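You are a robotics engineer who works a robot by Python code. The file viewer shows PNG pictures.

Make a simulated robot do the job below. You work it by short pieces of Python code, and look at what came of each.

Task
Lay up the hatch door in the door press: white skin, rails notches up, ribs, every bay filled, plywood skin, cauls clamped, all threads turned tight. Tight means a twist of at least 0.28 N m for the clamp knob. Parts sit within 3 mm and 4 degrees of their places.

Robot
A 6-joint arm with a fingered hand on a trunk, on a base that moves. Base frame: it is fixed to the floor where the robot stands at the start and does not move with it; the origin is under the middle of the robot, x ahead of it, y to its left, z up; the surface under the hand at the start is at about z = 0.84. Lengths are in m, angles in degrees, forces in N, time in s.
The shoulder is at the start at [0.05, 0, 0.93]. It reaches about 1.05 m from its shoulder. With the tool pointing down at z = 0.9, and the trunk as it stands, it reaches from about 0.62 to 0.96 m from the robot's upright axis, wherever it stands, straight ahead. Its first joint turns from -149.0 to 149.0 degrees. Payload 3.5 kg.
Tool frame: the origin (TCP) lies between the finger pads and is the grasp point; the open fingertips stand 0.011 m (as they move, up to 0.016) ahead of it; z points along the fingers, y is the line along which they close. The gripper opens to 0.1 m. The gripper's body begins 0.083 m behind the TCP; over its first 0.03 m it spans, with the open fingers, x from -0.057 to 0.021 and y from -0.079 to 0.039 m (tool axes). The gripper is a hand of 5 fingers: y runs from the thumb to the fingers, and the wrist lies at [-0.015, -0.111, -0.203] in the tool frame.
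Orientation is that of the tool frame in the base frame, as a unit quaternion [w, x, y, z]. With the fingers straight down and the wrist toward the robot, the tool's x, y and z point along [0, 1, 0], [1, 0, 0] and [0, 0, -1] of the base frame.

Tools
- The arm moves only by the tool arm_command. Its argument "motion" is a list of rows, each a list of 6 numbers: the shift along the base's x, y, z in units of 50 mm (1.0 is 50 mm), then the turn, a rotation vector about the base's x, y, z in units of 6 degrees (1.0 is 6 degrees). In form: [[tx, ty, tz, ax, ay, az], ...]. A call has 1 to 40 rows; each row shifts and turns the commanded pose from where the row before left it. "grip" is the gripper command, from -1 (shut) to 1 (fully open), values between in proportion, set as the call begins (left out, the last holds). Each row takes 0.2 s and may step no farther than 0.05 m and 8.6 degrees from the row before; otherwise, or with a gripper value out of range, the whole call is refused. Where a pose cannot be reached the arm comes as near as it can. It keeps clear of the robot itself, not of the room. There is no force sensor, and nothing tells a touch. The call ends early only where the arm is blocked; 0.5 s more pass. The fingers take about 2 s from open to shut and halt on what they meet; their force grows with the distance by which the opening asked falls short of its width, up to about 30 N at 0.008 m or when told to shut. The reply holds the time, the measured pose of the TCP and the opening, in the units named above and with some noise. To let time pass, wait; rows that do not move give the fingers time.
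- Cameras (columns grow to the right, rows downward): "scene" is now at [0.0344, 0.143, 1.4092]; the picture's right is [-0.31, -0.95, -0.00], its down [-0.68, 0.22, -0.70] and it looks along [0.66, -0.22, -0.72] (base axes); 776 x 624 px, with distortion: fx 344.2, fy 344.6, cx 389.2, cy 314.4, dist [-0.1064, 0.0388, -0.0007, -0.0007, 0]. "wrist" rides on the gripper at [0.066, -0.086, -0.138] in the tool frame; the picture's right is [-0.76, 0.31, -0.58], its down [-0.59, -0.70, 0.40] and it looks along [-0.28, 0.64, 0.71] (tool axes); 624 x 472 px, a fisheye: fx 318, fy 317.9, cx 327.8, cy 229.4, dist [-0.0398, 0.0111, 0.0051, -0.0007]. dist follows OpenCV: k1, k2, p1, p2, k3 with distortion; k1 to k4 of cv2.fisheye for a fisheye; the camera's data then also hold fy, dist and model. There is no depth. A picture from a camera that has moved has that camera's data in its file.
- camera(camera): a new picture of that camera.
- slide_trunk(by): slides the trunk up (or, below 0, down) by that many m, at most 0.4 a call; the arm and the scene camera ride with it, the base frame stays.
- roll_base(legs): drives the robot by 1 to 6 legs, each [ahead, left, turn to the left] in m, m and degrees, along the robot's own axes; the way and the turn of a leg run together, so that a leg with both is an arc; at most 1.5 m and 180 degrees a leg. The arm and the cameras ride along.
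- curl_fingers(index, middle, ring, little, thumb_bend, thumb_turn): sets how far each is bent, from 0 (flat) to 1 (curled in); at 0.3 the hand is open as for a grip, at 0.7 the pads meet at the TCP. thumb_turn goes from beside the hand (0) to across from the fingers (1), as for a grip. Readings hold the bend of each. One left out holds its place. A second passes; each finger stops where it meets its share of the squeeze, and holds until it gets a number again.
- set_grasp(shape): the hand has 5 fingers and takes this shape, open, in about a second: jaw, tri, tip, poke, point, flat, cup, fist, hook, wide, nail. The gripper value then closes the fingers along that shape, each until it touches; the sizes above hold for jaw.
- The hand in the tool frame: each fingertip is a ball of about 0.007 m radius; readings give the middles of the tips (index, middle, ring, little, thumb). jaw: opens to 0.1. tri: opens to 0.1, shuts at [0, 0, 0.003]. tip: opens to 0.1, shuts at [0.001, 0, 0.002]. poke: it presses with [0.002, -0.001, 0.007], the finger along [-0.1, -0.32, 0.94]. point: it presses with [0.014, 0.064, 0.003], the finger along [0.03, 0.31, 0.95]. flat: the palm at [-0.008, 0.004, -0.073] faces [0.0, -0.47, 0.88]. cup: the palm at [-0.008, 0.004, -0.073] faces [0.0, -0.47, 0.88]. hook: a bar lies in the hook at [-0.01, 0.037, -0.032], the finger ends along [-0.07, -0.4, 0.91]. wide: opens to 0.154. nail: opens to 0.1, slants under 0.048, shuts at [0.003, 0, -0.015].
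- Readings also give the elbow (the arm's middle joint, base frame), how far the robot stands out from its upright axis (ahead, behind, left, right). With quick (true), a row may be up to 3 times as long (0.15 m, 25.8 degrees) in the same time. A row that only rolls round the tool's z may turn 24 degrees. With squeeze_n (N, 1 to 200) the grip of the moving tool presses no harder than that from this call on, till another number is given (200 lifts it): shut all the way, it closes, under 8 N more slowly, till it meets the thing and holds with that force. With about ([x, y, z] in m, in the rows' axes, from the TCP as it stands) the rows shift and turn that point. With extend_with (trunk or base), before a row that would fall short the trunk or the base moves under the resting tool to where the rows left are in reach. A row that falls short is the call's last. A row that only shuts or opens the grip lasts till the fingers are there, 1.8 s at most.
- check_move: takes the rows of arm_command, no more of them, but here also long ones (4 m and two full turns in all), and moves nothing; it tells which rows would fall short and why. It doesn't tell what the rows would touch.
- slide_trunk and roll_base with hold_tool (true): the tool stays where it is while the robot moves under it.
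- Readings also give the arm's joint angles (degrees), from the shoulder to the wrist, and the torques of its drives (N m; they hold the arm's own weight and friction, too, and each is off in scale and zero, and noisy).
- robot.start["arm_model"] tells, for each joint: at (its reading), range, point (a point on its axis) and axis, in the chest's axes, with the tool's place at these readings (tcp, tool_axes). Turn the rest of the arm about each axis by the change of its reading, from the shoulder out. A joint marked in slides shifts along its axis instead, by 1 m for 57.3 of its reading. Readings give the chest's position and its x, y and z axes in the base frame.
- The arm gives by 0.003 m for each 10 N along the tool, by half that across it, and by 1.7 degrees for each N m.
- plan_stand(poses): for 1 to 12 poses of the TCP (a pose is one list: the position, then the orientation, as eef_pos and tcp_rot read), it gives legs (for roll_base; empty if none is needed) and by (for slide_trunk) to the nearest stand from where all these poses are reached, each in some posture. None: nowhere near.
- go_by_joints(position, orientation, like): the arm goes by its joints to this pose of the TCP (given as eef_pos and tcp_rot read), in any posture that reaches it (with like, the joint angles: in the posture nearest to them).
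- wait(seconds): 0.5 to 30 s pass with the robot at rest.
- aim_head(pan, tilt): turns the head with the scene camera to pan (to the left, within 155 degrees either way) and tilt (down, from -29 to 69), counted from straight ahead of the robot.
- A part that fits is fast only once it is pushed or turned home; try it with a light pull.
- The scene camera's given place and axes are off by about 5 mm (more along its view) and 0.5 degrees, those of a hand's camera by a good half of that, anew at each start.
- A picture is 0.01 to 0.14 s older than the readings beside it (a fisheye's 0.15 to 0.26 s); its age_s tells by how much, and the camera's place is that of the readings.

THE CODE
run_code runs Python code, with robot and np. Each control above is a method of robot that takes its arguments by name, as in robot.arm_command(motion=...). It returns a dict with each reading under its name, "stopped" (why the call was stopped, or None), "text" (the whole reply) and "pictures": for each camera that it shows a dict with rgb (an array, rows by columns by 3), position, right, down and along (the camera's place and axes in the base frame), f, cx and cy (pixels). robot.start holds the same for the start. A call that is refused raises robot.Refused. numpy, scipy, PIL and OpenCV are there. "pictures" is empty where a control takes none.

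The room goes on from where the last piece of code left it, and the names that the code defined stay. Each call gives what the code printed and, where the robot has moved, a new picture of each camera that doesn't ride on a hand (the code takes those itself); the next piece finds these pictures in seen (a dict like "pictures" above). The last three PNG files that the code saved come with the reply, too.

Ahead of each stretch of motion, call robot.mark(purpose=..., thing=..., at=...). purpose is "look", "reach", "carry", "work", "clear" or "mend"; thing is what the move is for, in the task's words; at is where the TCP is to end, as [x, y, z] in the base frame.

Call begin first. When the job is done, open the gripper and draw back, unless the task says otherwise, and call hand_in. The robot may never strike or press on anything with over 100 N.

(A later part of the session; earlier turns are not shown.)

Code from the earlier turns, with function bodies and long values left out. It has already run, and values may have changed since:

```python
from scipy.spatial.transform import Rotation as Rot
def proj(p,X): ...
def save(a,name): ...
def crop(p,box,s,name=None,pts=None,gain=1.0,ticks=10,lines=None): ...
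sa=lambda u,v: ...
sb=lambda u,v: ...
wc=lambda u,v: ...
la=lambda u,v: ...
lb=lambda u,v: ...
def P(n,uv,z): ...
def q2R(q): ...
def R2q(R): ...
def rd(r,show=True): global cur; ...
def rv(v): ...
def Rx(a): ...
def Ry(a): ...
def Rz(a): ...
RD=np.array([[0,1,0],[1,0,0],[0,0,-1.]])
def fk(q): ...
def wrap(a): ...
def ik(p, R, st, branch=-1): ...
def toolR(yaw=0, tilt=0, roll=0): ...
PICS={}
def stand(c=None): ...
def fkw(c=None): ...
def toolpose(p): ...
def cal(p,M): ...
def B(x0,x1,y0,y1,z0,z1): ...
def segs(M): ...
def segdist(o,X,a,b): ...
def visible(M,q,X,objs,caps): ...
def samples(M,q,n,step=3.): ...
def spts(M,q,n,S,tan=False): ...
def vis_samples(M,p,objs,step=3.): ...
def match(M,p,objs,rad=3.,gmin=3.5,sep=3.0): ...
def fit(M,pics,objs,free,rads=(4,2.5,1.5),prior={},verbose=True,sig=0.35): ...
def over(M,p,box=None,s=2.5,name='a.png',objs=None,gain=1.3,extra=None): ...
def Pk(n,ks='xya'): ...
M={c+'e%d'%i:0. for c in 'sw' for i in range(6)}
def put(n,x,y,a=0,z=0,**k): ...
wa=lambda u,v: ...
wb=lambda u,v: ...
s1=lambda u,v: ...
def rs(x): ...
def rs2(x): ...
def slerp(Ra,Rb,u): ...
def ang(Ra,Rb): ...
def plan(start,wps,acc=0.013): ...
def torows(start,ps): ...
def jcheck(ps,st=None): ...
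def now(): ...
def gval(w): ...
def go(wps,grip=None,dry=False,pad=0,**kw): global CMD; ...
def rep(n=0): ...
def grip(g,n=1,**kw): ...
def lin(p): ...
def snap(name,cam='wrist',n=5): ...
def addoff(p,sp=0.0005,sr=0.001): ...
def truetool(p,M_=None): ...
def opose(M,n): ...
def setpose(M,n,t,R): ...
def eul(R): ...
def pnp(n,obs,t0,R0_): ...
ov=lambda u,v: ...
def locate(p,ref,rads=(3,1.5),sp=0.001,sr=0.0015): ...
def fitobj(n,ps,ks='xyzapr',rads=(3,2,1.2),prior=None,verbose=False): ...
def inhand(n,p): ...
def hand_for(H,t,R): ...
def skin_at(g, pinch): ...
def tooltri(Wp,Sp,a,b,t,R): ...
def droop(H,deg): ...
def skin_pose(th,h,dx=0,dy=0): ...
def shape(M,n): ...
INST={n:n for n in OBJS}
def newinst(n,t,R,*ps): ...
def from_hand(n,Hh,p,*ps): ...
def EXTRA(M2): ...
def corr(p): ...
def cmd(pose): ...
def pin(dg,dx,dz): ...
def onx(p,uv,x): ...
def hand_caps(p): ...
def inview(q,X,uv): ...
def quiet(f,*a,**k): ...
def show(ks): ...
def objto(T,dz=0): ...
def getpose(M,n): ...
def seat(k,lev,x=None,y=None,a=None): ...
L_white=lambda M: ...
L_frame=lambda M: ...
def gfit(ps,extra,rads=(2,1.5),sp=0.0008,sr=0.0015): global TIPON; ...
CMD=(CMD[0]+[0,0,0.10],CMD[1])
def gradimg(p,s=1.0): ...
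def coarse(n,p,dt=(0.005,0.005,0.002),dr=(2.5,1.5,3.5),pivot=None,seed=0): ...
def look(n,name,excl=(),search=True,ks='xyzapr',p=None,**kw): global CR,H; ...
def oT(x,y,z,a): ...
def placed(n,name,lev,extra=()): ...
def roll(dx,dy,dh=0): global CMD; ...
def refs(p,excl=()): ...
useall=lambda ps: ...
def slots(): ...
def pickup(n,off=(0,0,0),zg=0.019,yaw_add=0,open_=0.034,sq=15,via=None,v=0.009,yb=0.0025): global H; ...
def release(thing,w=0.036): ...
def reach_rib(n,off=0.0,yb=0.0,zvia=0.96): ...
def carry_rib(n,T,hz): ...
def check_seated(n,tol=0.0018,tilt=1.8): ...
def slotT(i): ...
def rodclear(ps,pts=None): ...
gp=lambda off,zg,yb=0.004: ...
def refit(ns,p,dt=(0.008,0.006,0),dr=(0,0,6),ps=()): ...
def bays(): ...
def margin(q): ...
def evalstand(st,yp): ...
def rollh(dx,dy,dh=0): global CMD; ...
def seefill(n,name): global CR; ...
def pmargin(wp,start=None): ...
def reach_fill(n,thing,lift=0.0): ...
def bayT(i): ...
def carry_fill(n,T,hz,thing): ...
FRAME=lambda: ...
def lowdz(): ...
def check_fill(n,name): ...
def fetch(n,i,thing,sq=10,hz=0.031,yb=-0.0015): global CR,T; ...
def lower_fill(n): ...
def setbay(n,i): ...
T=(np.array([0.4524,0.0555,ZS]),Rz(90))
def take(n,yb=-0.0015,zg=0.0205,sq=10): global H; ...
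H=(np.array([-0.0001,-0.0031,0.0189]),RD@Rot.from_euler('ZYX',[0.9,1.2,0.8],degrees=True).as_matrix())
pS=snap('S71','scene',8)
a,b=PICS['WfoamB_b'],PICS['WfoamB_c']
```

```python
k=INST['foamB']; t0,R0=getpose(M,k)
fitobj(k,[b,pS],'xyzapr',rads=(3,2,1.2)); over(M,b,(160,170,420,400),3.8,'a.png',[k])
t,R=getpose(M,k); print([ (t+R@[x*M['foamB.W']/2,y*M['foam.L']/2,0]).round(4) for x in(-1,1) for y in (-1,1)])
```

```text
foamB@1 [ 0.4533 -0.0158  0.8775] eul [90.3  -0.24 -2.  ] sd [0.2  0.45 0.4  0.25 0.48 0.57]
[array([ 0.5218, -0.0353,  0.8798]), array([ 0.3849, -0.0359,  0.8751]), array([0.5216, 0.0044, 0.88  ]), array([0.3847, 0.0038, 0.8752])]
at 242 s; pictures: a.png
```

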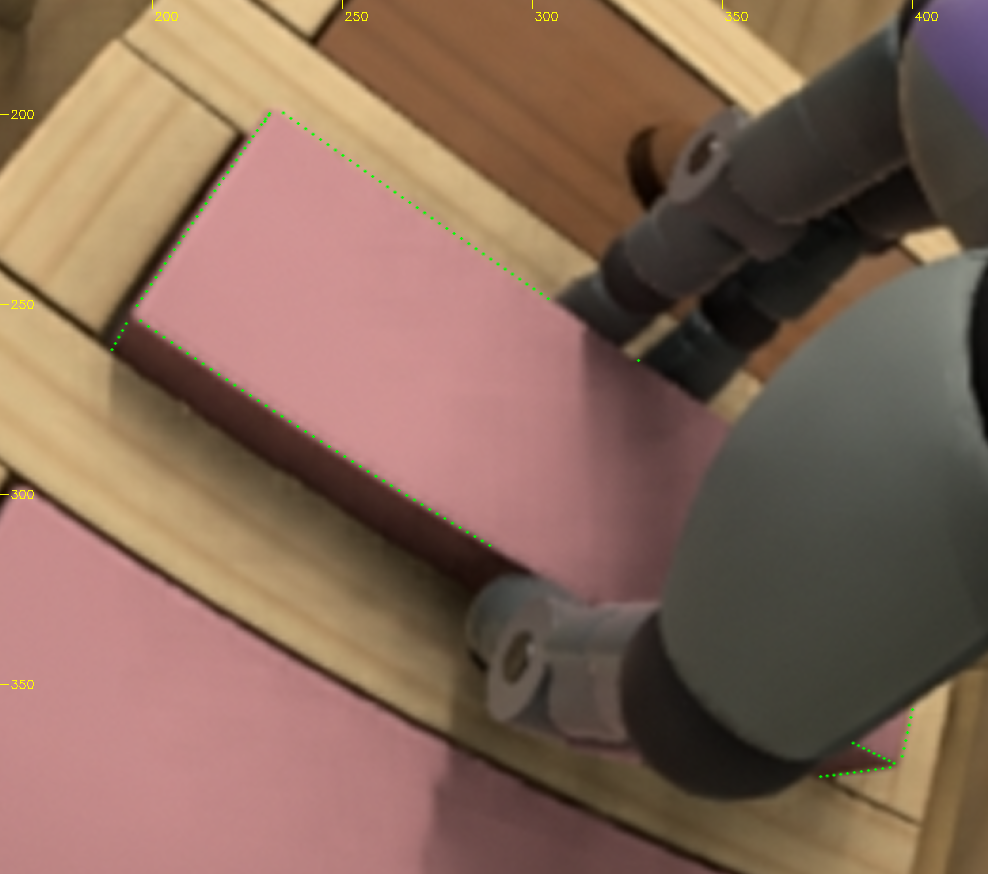

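```python
release('foam filler',0.047)
p=check_fill('foamB','W72')
```

```text
t 243.2 rows 1 tcp [ 0.4504 -0.0132  0.8992] err mm [ 1.2 -2.3  0.9] deg [-0.58  0.27  0.19] eef-cam [ 1.5 -1.3 -0.3] w 0.054 
   q [-9.6, 78.4, 0.0, 2.8, 38.5, -74.2, -89.6] tq [-1.24, 10.43, -0.47, -8.83, 0.29, -0.01, -0.05] bend [0.5, 0.51, 0.94, 0.97, 0.48, 1.0]
   tips [[0.0095, 0.0306, 0.0041], [-0.0089, 0.0304, 0.0047], [-0.0229, -0.017, -0.0424], [-0.0325, -0.0158, -0.0514], [-0.0005, -0.0354, 0.0029]]
W72 off mm [ 0.9 -0.5 -2.1  2.1  0.9 -2.7]
foamB@2 [ 0.4538 -0.0152  0.8609] eul [89.78  0.28  0.12] sd [0.23 6.12 7.92 0.3  0.55 5.18]
at 243 s; pictures: scene, a.png
```

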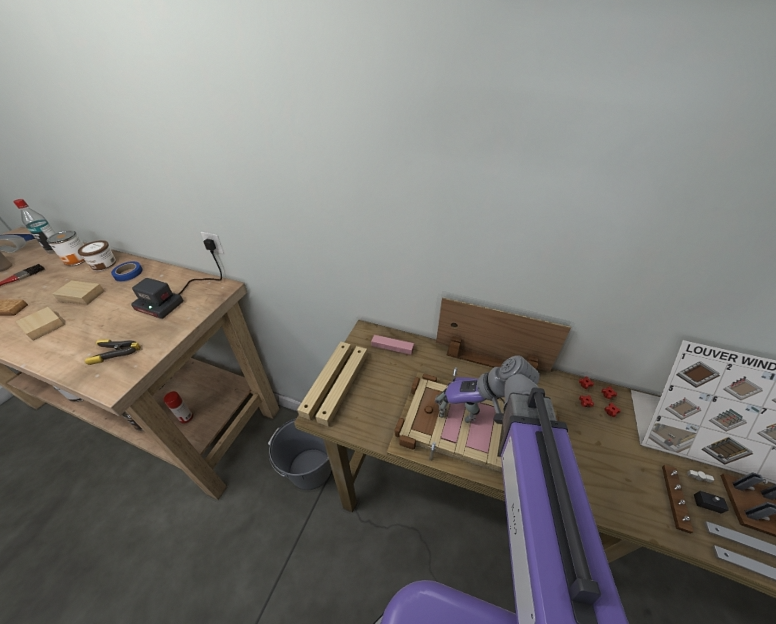

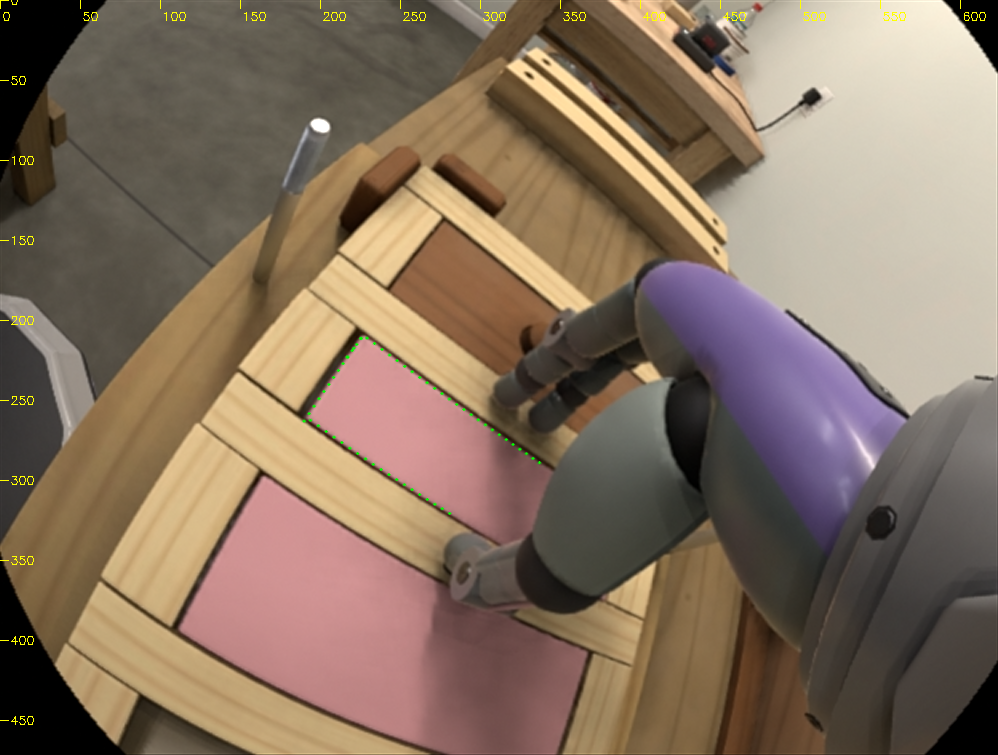

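```python
setbay('foamB',1); M[INST['foamB']+'.x']=0.4535
def bayT(i):
    b=bays()[i]; return (b[0]+[0.0,0,0],Rz(90))
fetch('foamA',3,'foam filler',sq=10,yb=0.002)
print(cur['fingertips'])
```

```text
55 0.0 (np.float64(2.624601374102225), np.float64(0.06488752929991057), 17)
t 248.1 rows 19 tcp [0.6738 0.24   0.8886] err mm [ 1.3 -0.1 -0.4] deg [ 0.04  0.42 -0.09] eef-cam [ 1.8 -1.6  0.9] w 0.042 
   q [-35.0, 81.4, 0.0, 15.8, -23.4, -51.5, 41.5] tq [-1.39, 16.05, -1.43, -6.15, -0.57, 1.01, -0.11] bend [0.53, 0.53, 0.93, 0.96, 0.53, 1.0]
[[0.0099, 0.0282, 0.0036], [-0.0092, 0.0282, 0.004], [-0.0231, -0.0167, -0.0415], [-0.0327, -0.0163, -0.0491], [-0.0007, -0.0296, 0.0031]]
WfoamA_a off mm [ 1.9 -0.4 -0.3 -0.3  0.8 -0.5]
CR [-3.   0.5  0.8] [ 0.12 -0.46 -0.02]
foamA [0.6741 0.2393 0.84  ] eul [3.56 0.   0.  ] sd [0.08 0.09 0.12]
t 249.2 rows 3 tcp [0.6755 0.2385 0.8615] err mm [ 2.5 -1.5  0.3] deg [ 0.11  0.5  -0.41] eef-cam [-0.  -1.2  0.1] w 0.042 
   q [-34.9, 79.2, 0.0, 16.0, -24.4, -49.2, 42.9] tq [-0.87, 16.16, -0.82, -7.5, -0.49, 1.07, -0.1] bend [0.53, 0.53, 0.93, 0.96, 0.53, 1.0]
t 250.3 rows 1 tcp [0.6755 0.2385 0.8615] err mm [ 2.5 -1.5  0.3] deg [ 0.11  0.5  -0.42] eef-cam [-0.  -1.2  0.1] w 0.0279 
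   q [-34.9, 79.2, 0.0, 16.0, -24.4, -49.2, 42.9] tq [-1.06, 16.86, -0.73, -8.42, -0.54, 0.93, -0.08] bend [0.59, 0.59, 0.95, 0.98, 0.58, 1.0]
   tips [[0.009, 0.0211, 0.0038], [-0.0086, 0.0203, 0.0036], [-0.0225, -0.0174, -0.0436], [-0.0311, -0.0169, -0.0515], [0.0, -0.0226, 0.0031]]
62 0.0 (np.float64(2.510322859973003), np.float64(0.0552967311503134), 18)
t 255.0 rows 20 tcp [ 0.4512 -0.1521  0.9129] err mm [ 1.6 -1.  -1.3] deg [-0.45  0.04 -0.36] eef-cam [0.6 0.3 0.9] w 0.0285 
   q [5.5, 80.1, 0.0, 2.5, 36.7, -85.1, -100.5] tq [-1.27, 9.97, -0.69, -7.48, 0.81, 0.07, -0.02] bend [0.59, 0.6, 1.0, 1.0, 0.58, 1.0]
WfoamA_b off mm [-0.7 -0.4 -0.5  0.6 -2.7 -0.6]
coarse [1.7 0.6 0.4] [0.1 1.5 0.1] -1.84 -3.57
foamA@0 [ 0.4499 -0.1557  0.8944] eul [90.69  4.11  1.05] sd [0.18 0.53 0.58 0.32 0.58 0.59]
H [ 0.0011 -0.0032  0.0183] [0.8  3.88 1.45] CR [-1.4  1.4  1.5] [0.39 0.11 0.42]
bay [ 0.4517 -0.1555  0.8615]
[[0.0097, 0.0199, 0.0046], [-0.0096, 0.0204, 0.0036], [-0.0226, -0.0187, -0.055], [-0.0322, -0.0169, -0.0634], [0.0003, -0.0222, 0.0032]]
at 255 s; pictures: scene, b.png, a.png
```

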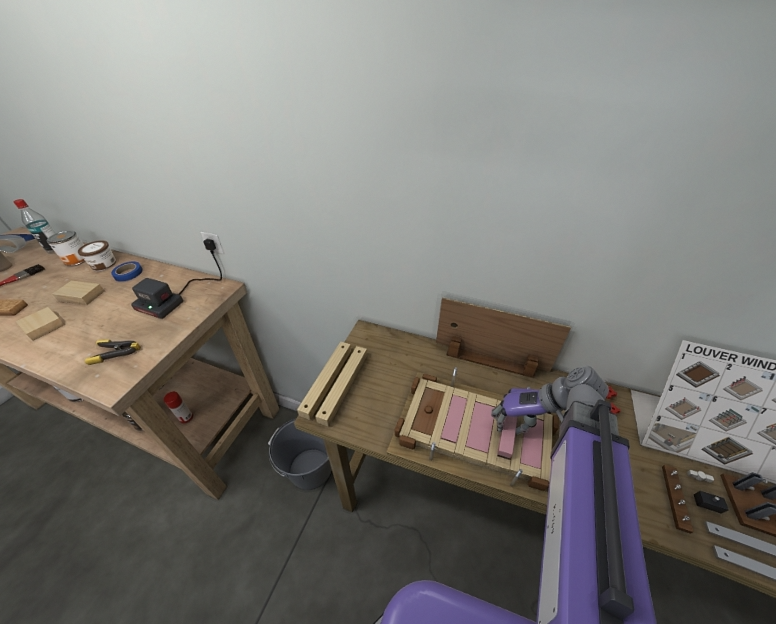

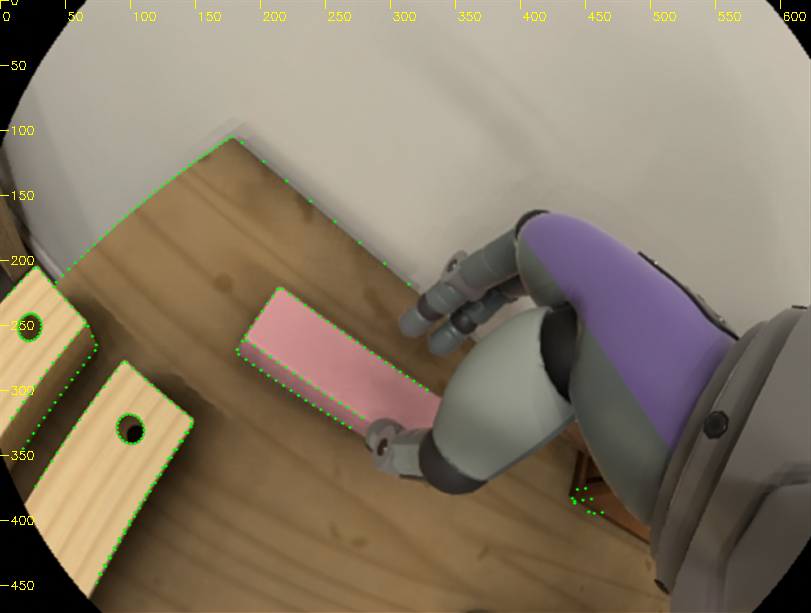

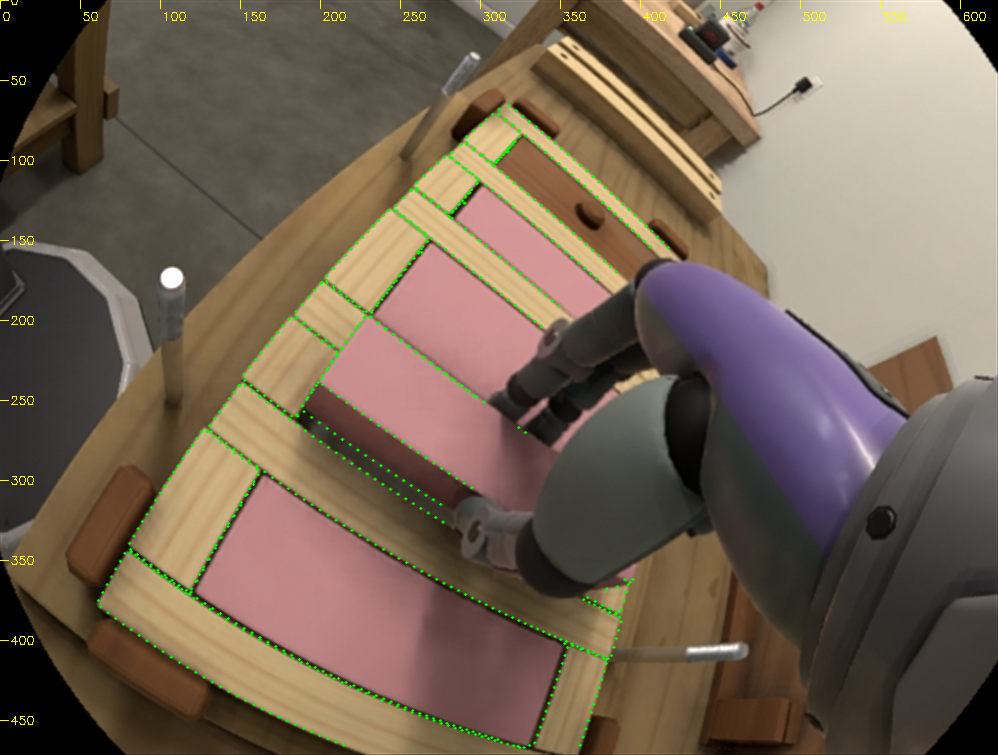

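```python
p=snap('W73',n=6); pS=snap('S73','scene',8); k=INST['foamA']
locate(p,refs(p,('foamA',)),sp=0.0008); locate(pS,refs(pS,('foamA',)),sp=0.003,sr=0.003)
fitobj(k,[p,pS],'xyzapr',rads=(2,1.5,1.0)); Hh=inhand(k,p); print(Hh[0],eul(RD@Hh[1]))
over(M,p,(170,170,420,400),3.8,'a.png',[k]); over(M,pS,(480,400,540,470),12,'b.png',[k]); crop(p,(170,170,420,400),3.8,'c.png',gain=1.4);
```

```text
W73 off mm [-0.7 -0.3 -0.5  0.6 -2.6 -0.6]
S73 off mm [ 3.3 -1.3  0.1  0.8  1.7  2. ]
foamA@0 [ 0.4501 -0.1546  0.8934] eul [89.88  2.98 -0.28] sd [0.17 0.4  0.42 0.26 0.49 0.48]
[ 0.0009 -0.0022  0.0193] [-0.01  2.76  0.13]
at 255 s; pictures: a.png, b.png, c.png
```

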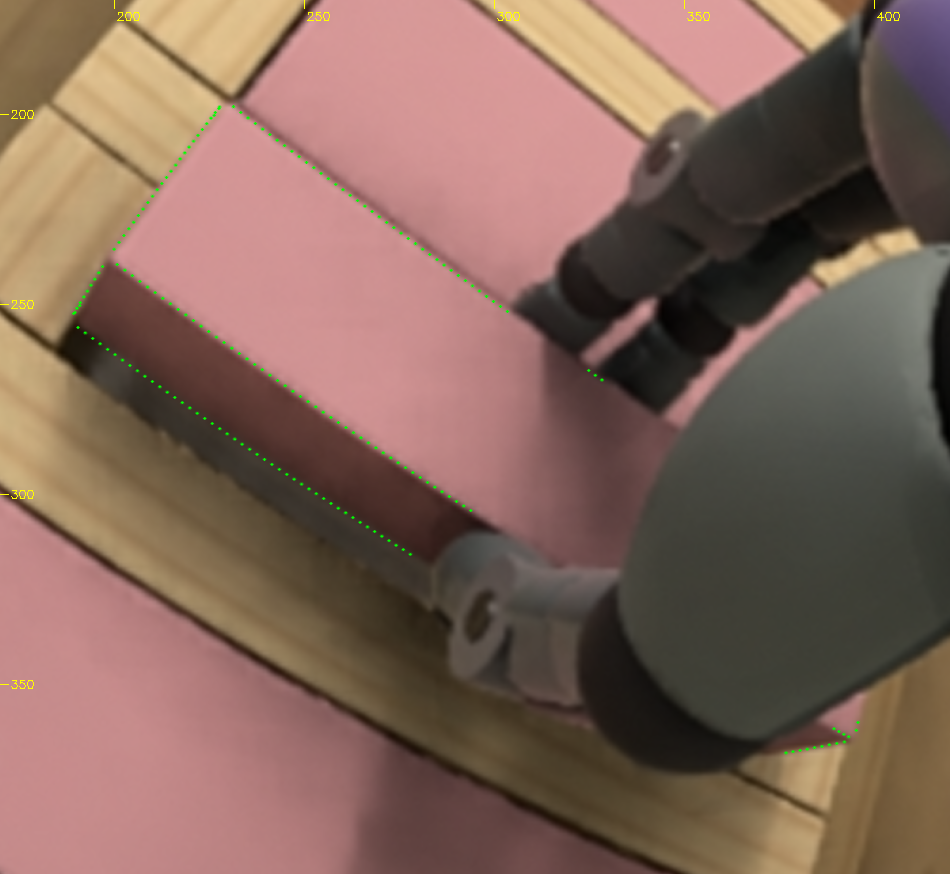

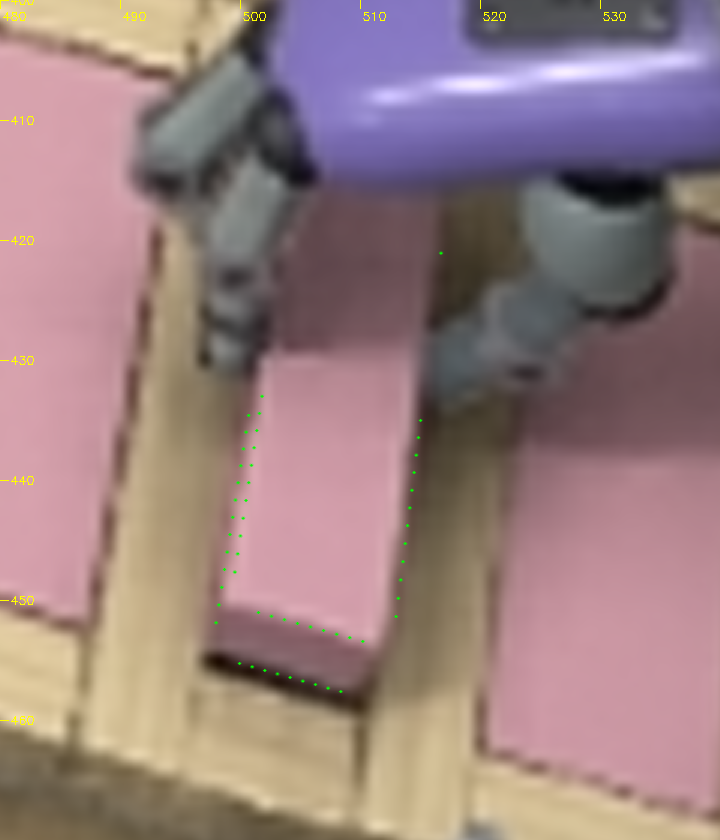

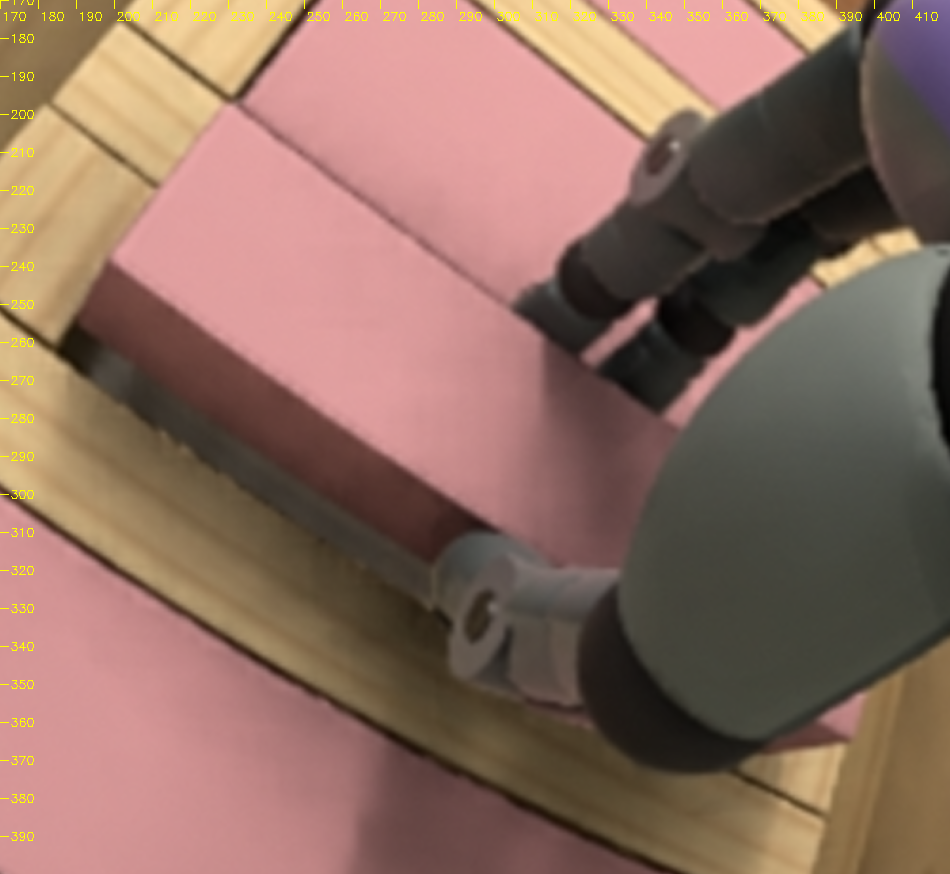

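```python
H=(np.array([0.0007,-0.002,0.0195]),RD@Rot.from_euler('ZYX',[0.0,2.3,0.2],degrees=True).as_matrix()); CR=corr(p)
T=(T[0]+[0.0002,0,0],T[1])
p=lower_fill('foamA')
a=PICS['W73']; save(np.hstack([np.vstack([crop(q,(175,180,275,280),4.5,gain=1.4),crop(q,(340,320,440,420),4.5,gain=1.6)]) for q in (a,p)]),'c.png')
```

```text
dz 0.0162
t 256.7 rows 8 tcp [ 0.4525 -0.1536  0.8992] err mm [ 1.3 -0.6  0.4] deg [-0.59  0.2  -0.  ] eef-cam [ 0.6 -2.1  0.7] w 0.0284 
   q [6.7, 78.1, 0.0, 2.9, 38.9, -85.2, -102.9] tq [-1.8, 10.91, -0.73, -8.11, 0.54, 0.11, -0.01] bend [0.59, 0.59, 1.0, 1.0, 0.58, 1.0]
WfoamA_c off mm [ 0.3 -1.1 -1.9  1.2 -3.  -2.1]
expected [ 0.4527 -0.1559  0.878 ] [90.27  0.09  0.13]
at 257 s; pictures: scene, a.png, c.png
```

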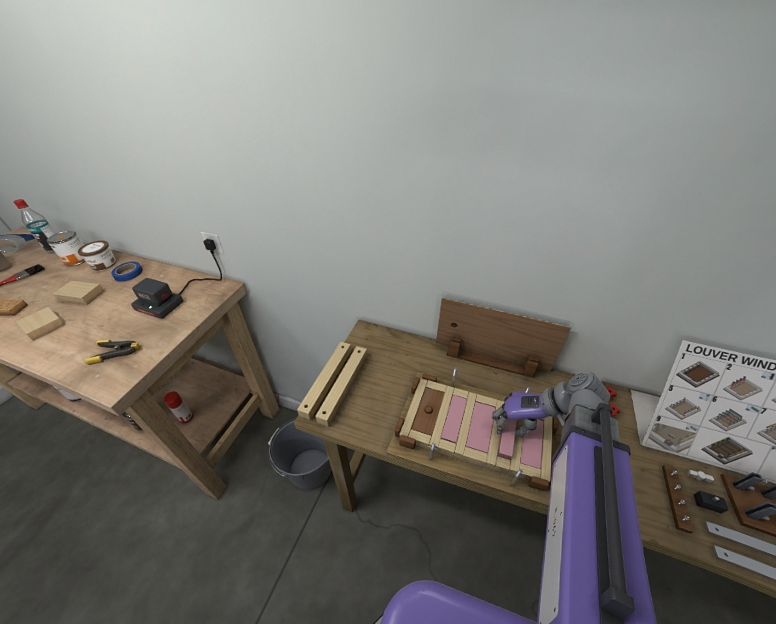

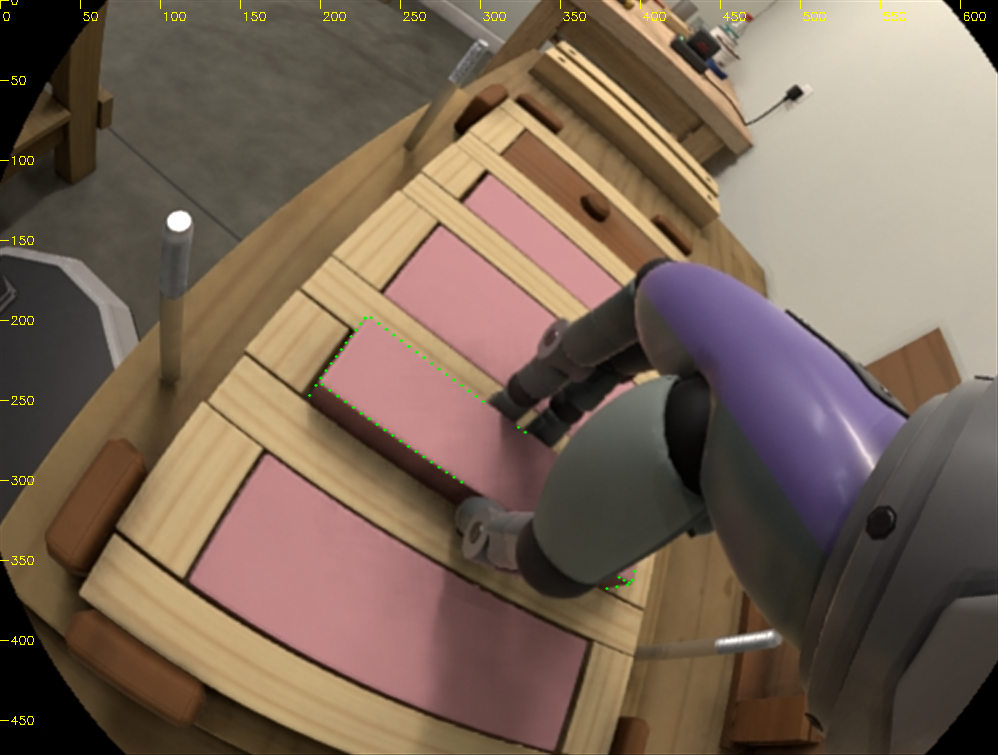

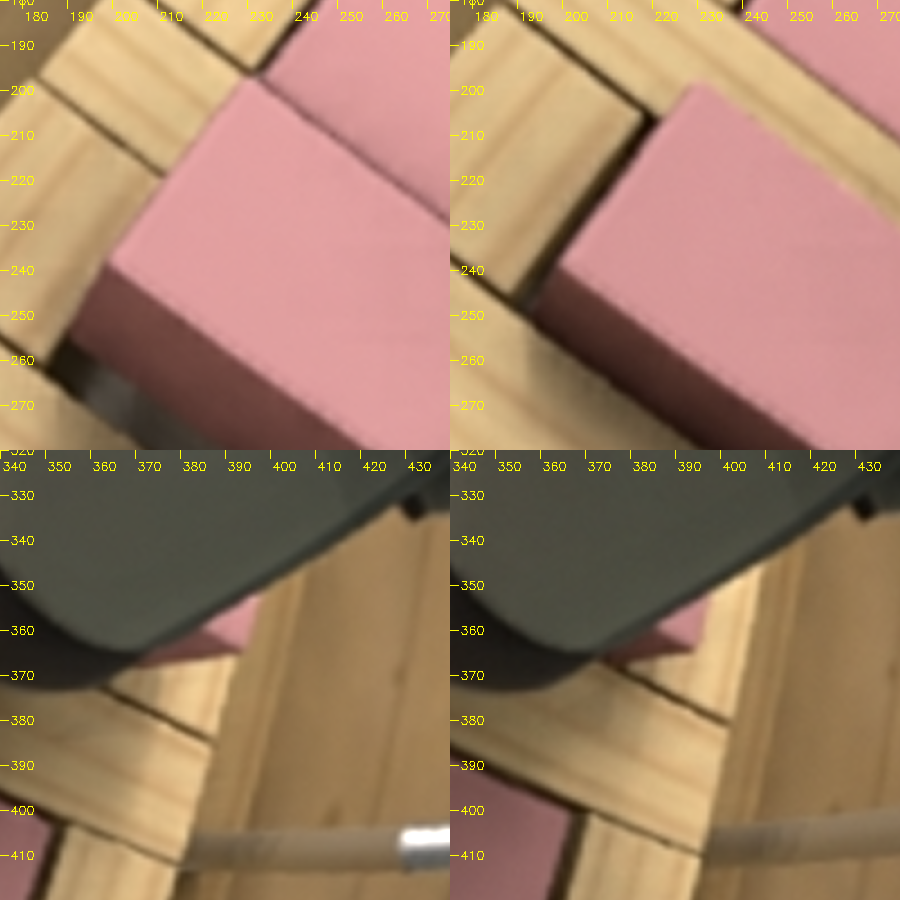

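```python
release('foam filler',0.040)
p=check_fill('foamA','W74'); setbay('foamA',3)
```

```text
t 258.3 rows 1 tcp [ 0.4527 -0.1538  0.8987] err mm [ 1.4 -0.8 -0.1] deg [-0.65  0.1  -0.13] eef-cam [ 0.5 -1.6  1.1] w 0.0401 
   q [6.6, 78.1, 0.0, 2.9, 38.9, -85.1, -102.8] tq [-0.34, 10.12, -0.28, -7.55, 0.41, 0.08, -0.2] bend [0.54, 0.55, 1.0, 1.0, 0.52, 1.0]
   tips [[0.0081, 0.0265, 0.0035], [-0.0086, 0.026, 0.0043], [-0.0226, -0.0192, -0.0553], [-0.0322, -0.0169, -0.0634], [0.0012, -0.0284, 0.0024]]
W74 off mm [ 0.  -0.2 -1.3  0.5 -2.3 -0.6]
foamA@2 [ 0.4531 -0.1581  0.8658] eul [90.23 -0.8   0.42] sd [0.29 6.25 7.5  0.38 0.65 5.22]
at 258 s; pictures: scene, a.png
```

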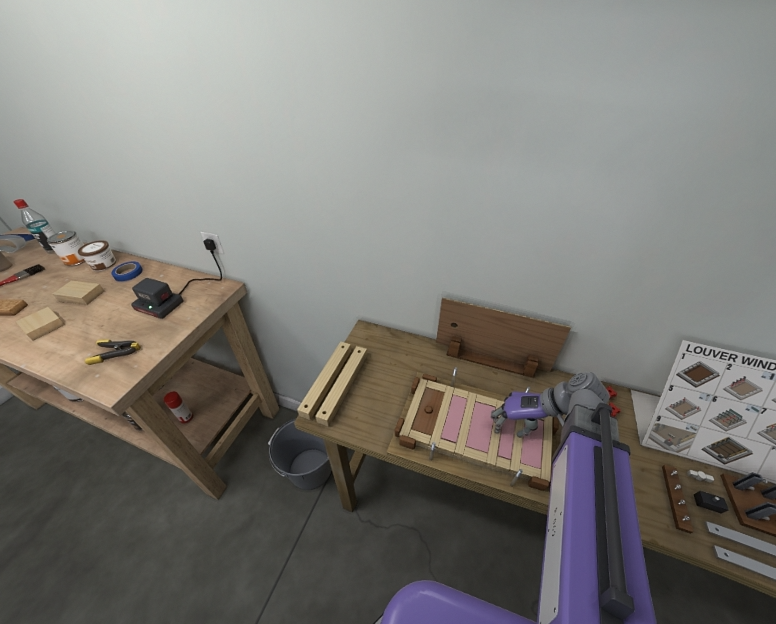

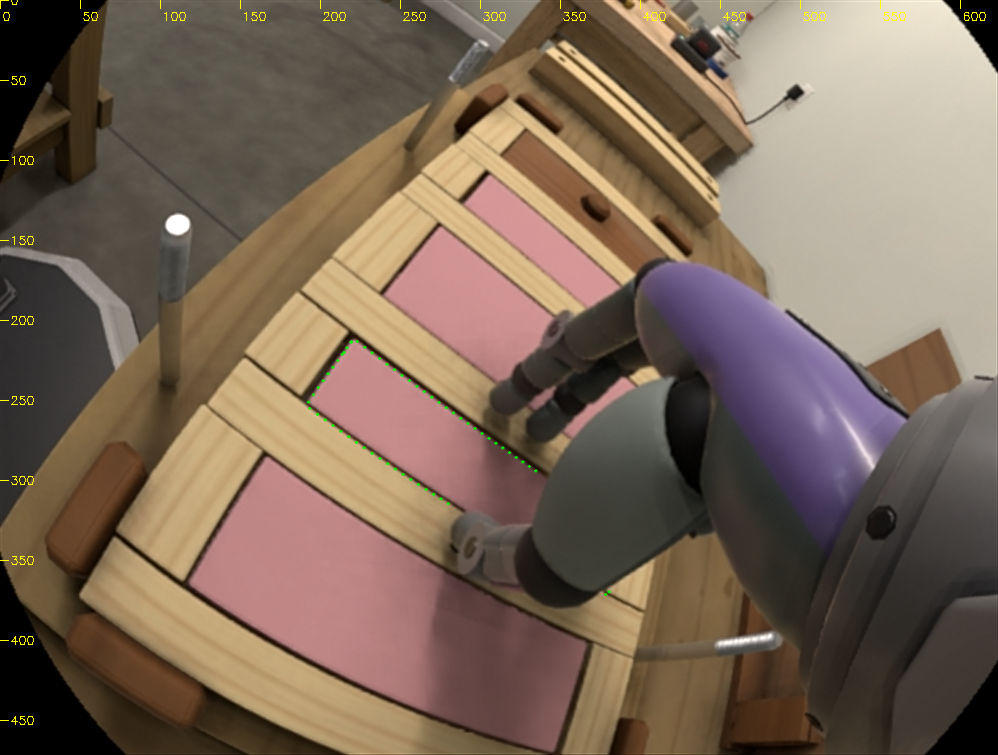

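```python
import linecache,re
names=sorted([k for k in linecache.cache if re.match(r'code\d+$',k)],key=lambda s:int(s[4:]))
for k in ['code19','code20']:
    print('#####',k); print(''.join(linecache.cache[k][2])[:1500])
save(np.vstack([np.hstack([PICS[a]['rgb'],PICS[b]['rgb']]) for a,b in (('W3','W6'),('W8','W10'))]),'a.png')
save(np.hstack([crop(PICS[n],(300,270,470,420),4.5,gain=1.2) for n in ('S9','S10')]),'b.png')
```

```text
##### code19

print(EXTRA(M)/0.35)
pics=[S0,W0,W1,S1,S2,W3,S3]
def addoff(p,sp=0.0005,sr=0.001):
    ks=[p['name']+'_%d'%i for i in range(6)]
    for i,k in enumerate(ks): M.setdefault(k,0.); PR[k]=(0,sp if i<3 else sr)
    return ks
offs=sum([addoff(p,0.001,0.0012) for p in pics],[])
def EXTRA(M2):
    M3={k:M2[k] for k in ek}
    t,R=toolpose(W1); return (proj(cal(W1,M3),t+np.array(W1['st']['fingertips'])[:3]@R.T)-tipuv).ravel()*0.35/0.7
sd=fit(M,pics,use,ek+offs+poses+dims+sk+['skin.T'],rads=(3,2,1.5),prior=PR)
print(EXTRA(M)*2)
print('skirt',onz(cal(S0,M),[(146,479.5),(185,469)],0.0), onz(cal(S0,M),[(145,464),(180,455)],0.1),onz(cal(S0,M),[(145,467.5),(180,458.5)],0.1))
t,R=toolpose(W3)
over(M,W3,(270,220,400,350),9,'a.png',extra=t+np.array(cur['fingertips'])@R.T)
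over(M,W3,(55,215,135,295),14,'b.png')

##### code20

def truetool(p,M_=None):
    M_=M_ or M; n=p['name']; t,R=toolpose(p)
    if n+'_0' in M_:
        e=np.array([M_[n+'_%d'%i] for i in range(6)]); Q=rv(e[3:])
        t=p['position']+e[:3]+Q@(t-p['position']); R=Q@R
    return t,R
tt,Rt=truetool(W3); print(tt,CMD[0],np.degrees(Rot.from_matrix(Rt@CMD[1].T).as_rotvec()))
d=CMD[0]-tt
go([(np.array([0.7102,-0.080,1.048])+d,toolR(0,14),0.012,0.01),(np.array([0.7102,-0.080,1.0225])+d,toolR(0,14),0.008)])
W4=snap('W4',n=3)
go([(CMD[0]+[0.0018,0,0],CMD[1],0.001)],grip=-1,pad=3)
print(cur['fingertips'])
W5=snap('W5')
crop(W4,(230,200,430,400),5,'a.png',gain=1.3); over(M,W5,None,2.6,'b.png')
at 258 s; pictures: a.png, b.png
```

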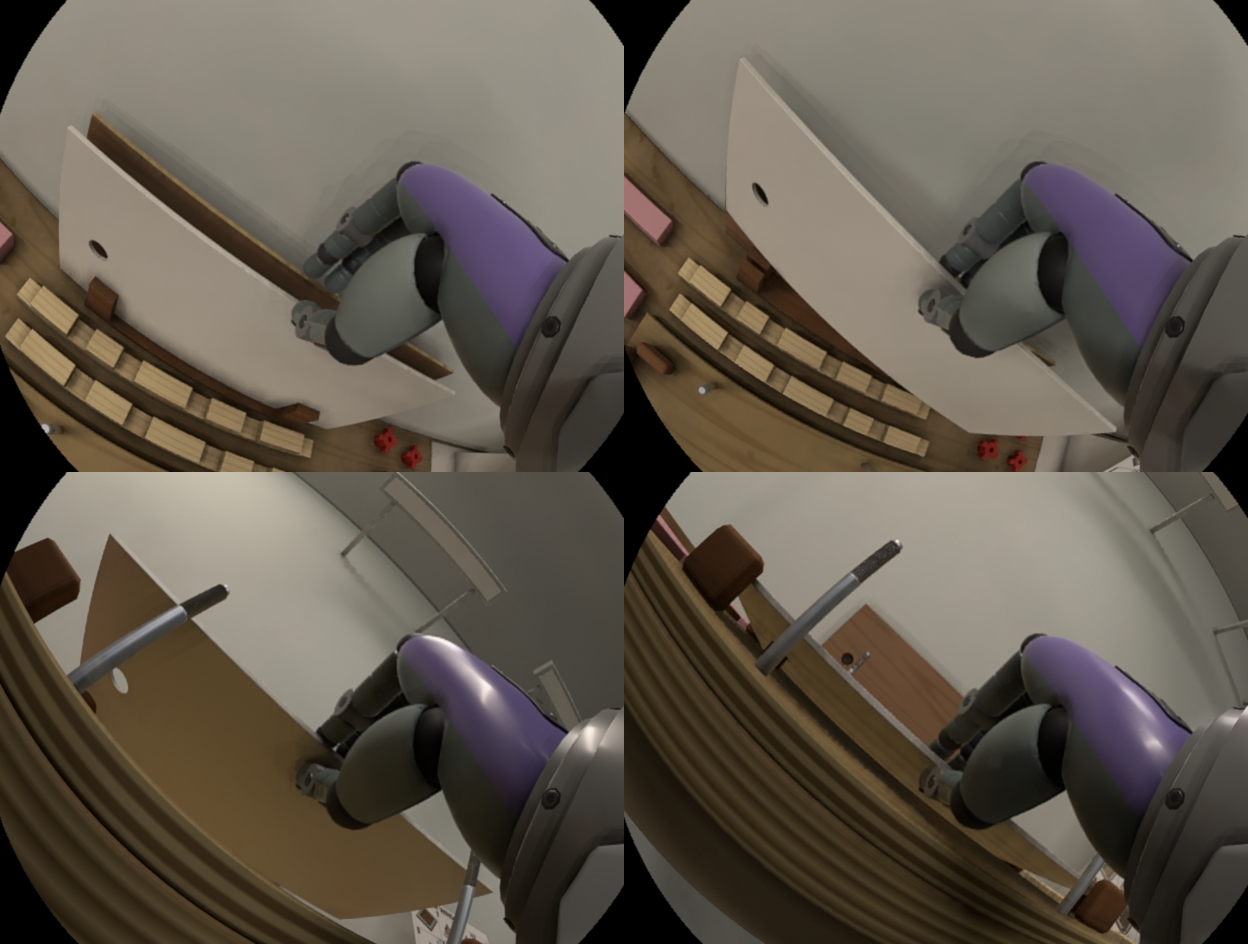

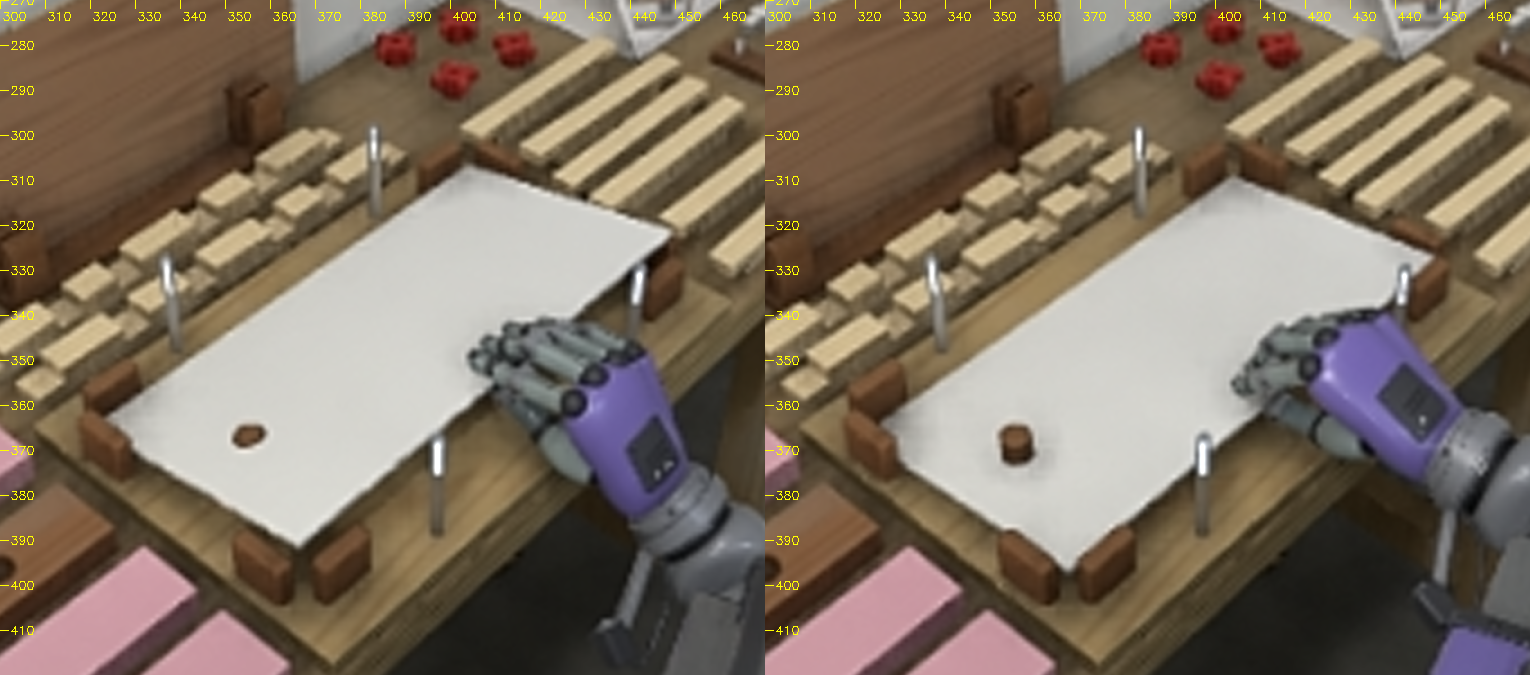

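```python
robot.mark(purpose="clear",thing="foam filler",at=[0.52,-0.13,1.02])
P0=CMD[0].copy()
wp=[(P0+[0,0,0.04],CMD[1],0.025,0.025),(np.array([0.52,-0.13,1.02]),toolR(80,0),0.035)]
print(pmargin(wp))
go(wp,grip=gval(0.013),pad=2); print(cur['fingertips'])
pS=snap('S75','scene',10); pW=snap('W75',n=6)
locate(pS,refs(pS),sp=0.003,sr=0.003); locate(pW,refs(pW),sp=0.001,sr=0.002)
t,R=truetool(pW); q=cal(pS,M); u=proj(q,np.array([t]))[0]; print(u)
G=[t+R@[0,y,z] for y in np.arange(-0.06,0.061,0.01) for z in np.arange(-0.1,0.011,0.01)]
box=(u[0]-32,u[1]-55,u[0]+48,u[1]+12)
crop(q,box,13,'a.png',gain=1.3); crop(q,box,13,'b.png',gain=1.3,pts=G); crop(pW,(270,140,450,370),4.5,'c.png',gain=1.5);
```

```text
(np.float64(10.049981506639753), np.float64(0.04273648575971688), 7)
t 260.3 rows 9 tcp [ 0.5229 -0.1328  1.0191] err mm [ 2.9 -2.8 -0.9] deg [-0.38  0.35 -0.11] eef-cam [0.8 0.3 0.6] w 0.0135 
   q [3.0, 91.7, 0.0, 5.0, 36.3, -87.3, -83.1] tq [-0.52, 12.13, -0.7, 0.28, 0.58, 0.34, -0.14] bend [0.66, 0.65, 0.94, 0.96, 0.65, 1.0]
[[0.0079, 0.0126, 0.003], [-0.009, 0.0126, 0.0041], [-0.0236, -0.0169, -0.0416], [-0.0323, -0.0152, -0.0484], [-0.0002, -0.0141, 0.003]]
S75 off mm [ 3.5 -2.3  1.5  1.2  2.6  2.3]
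W75 off mm [-0.4  0.1 -2.   3.4 -1.8  4.2]
[513.6142 378.4779]
at 260 s; pictures: scene, a.png, b.png, c.png
```

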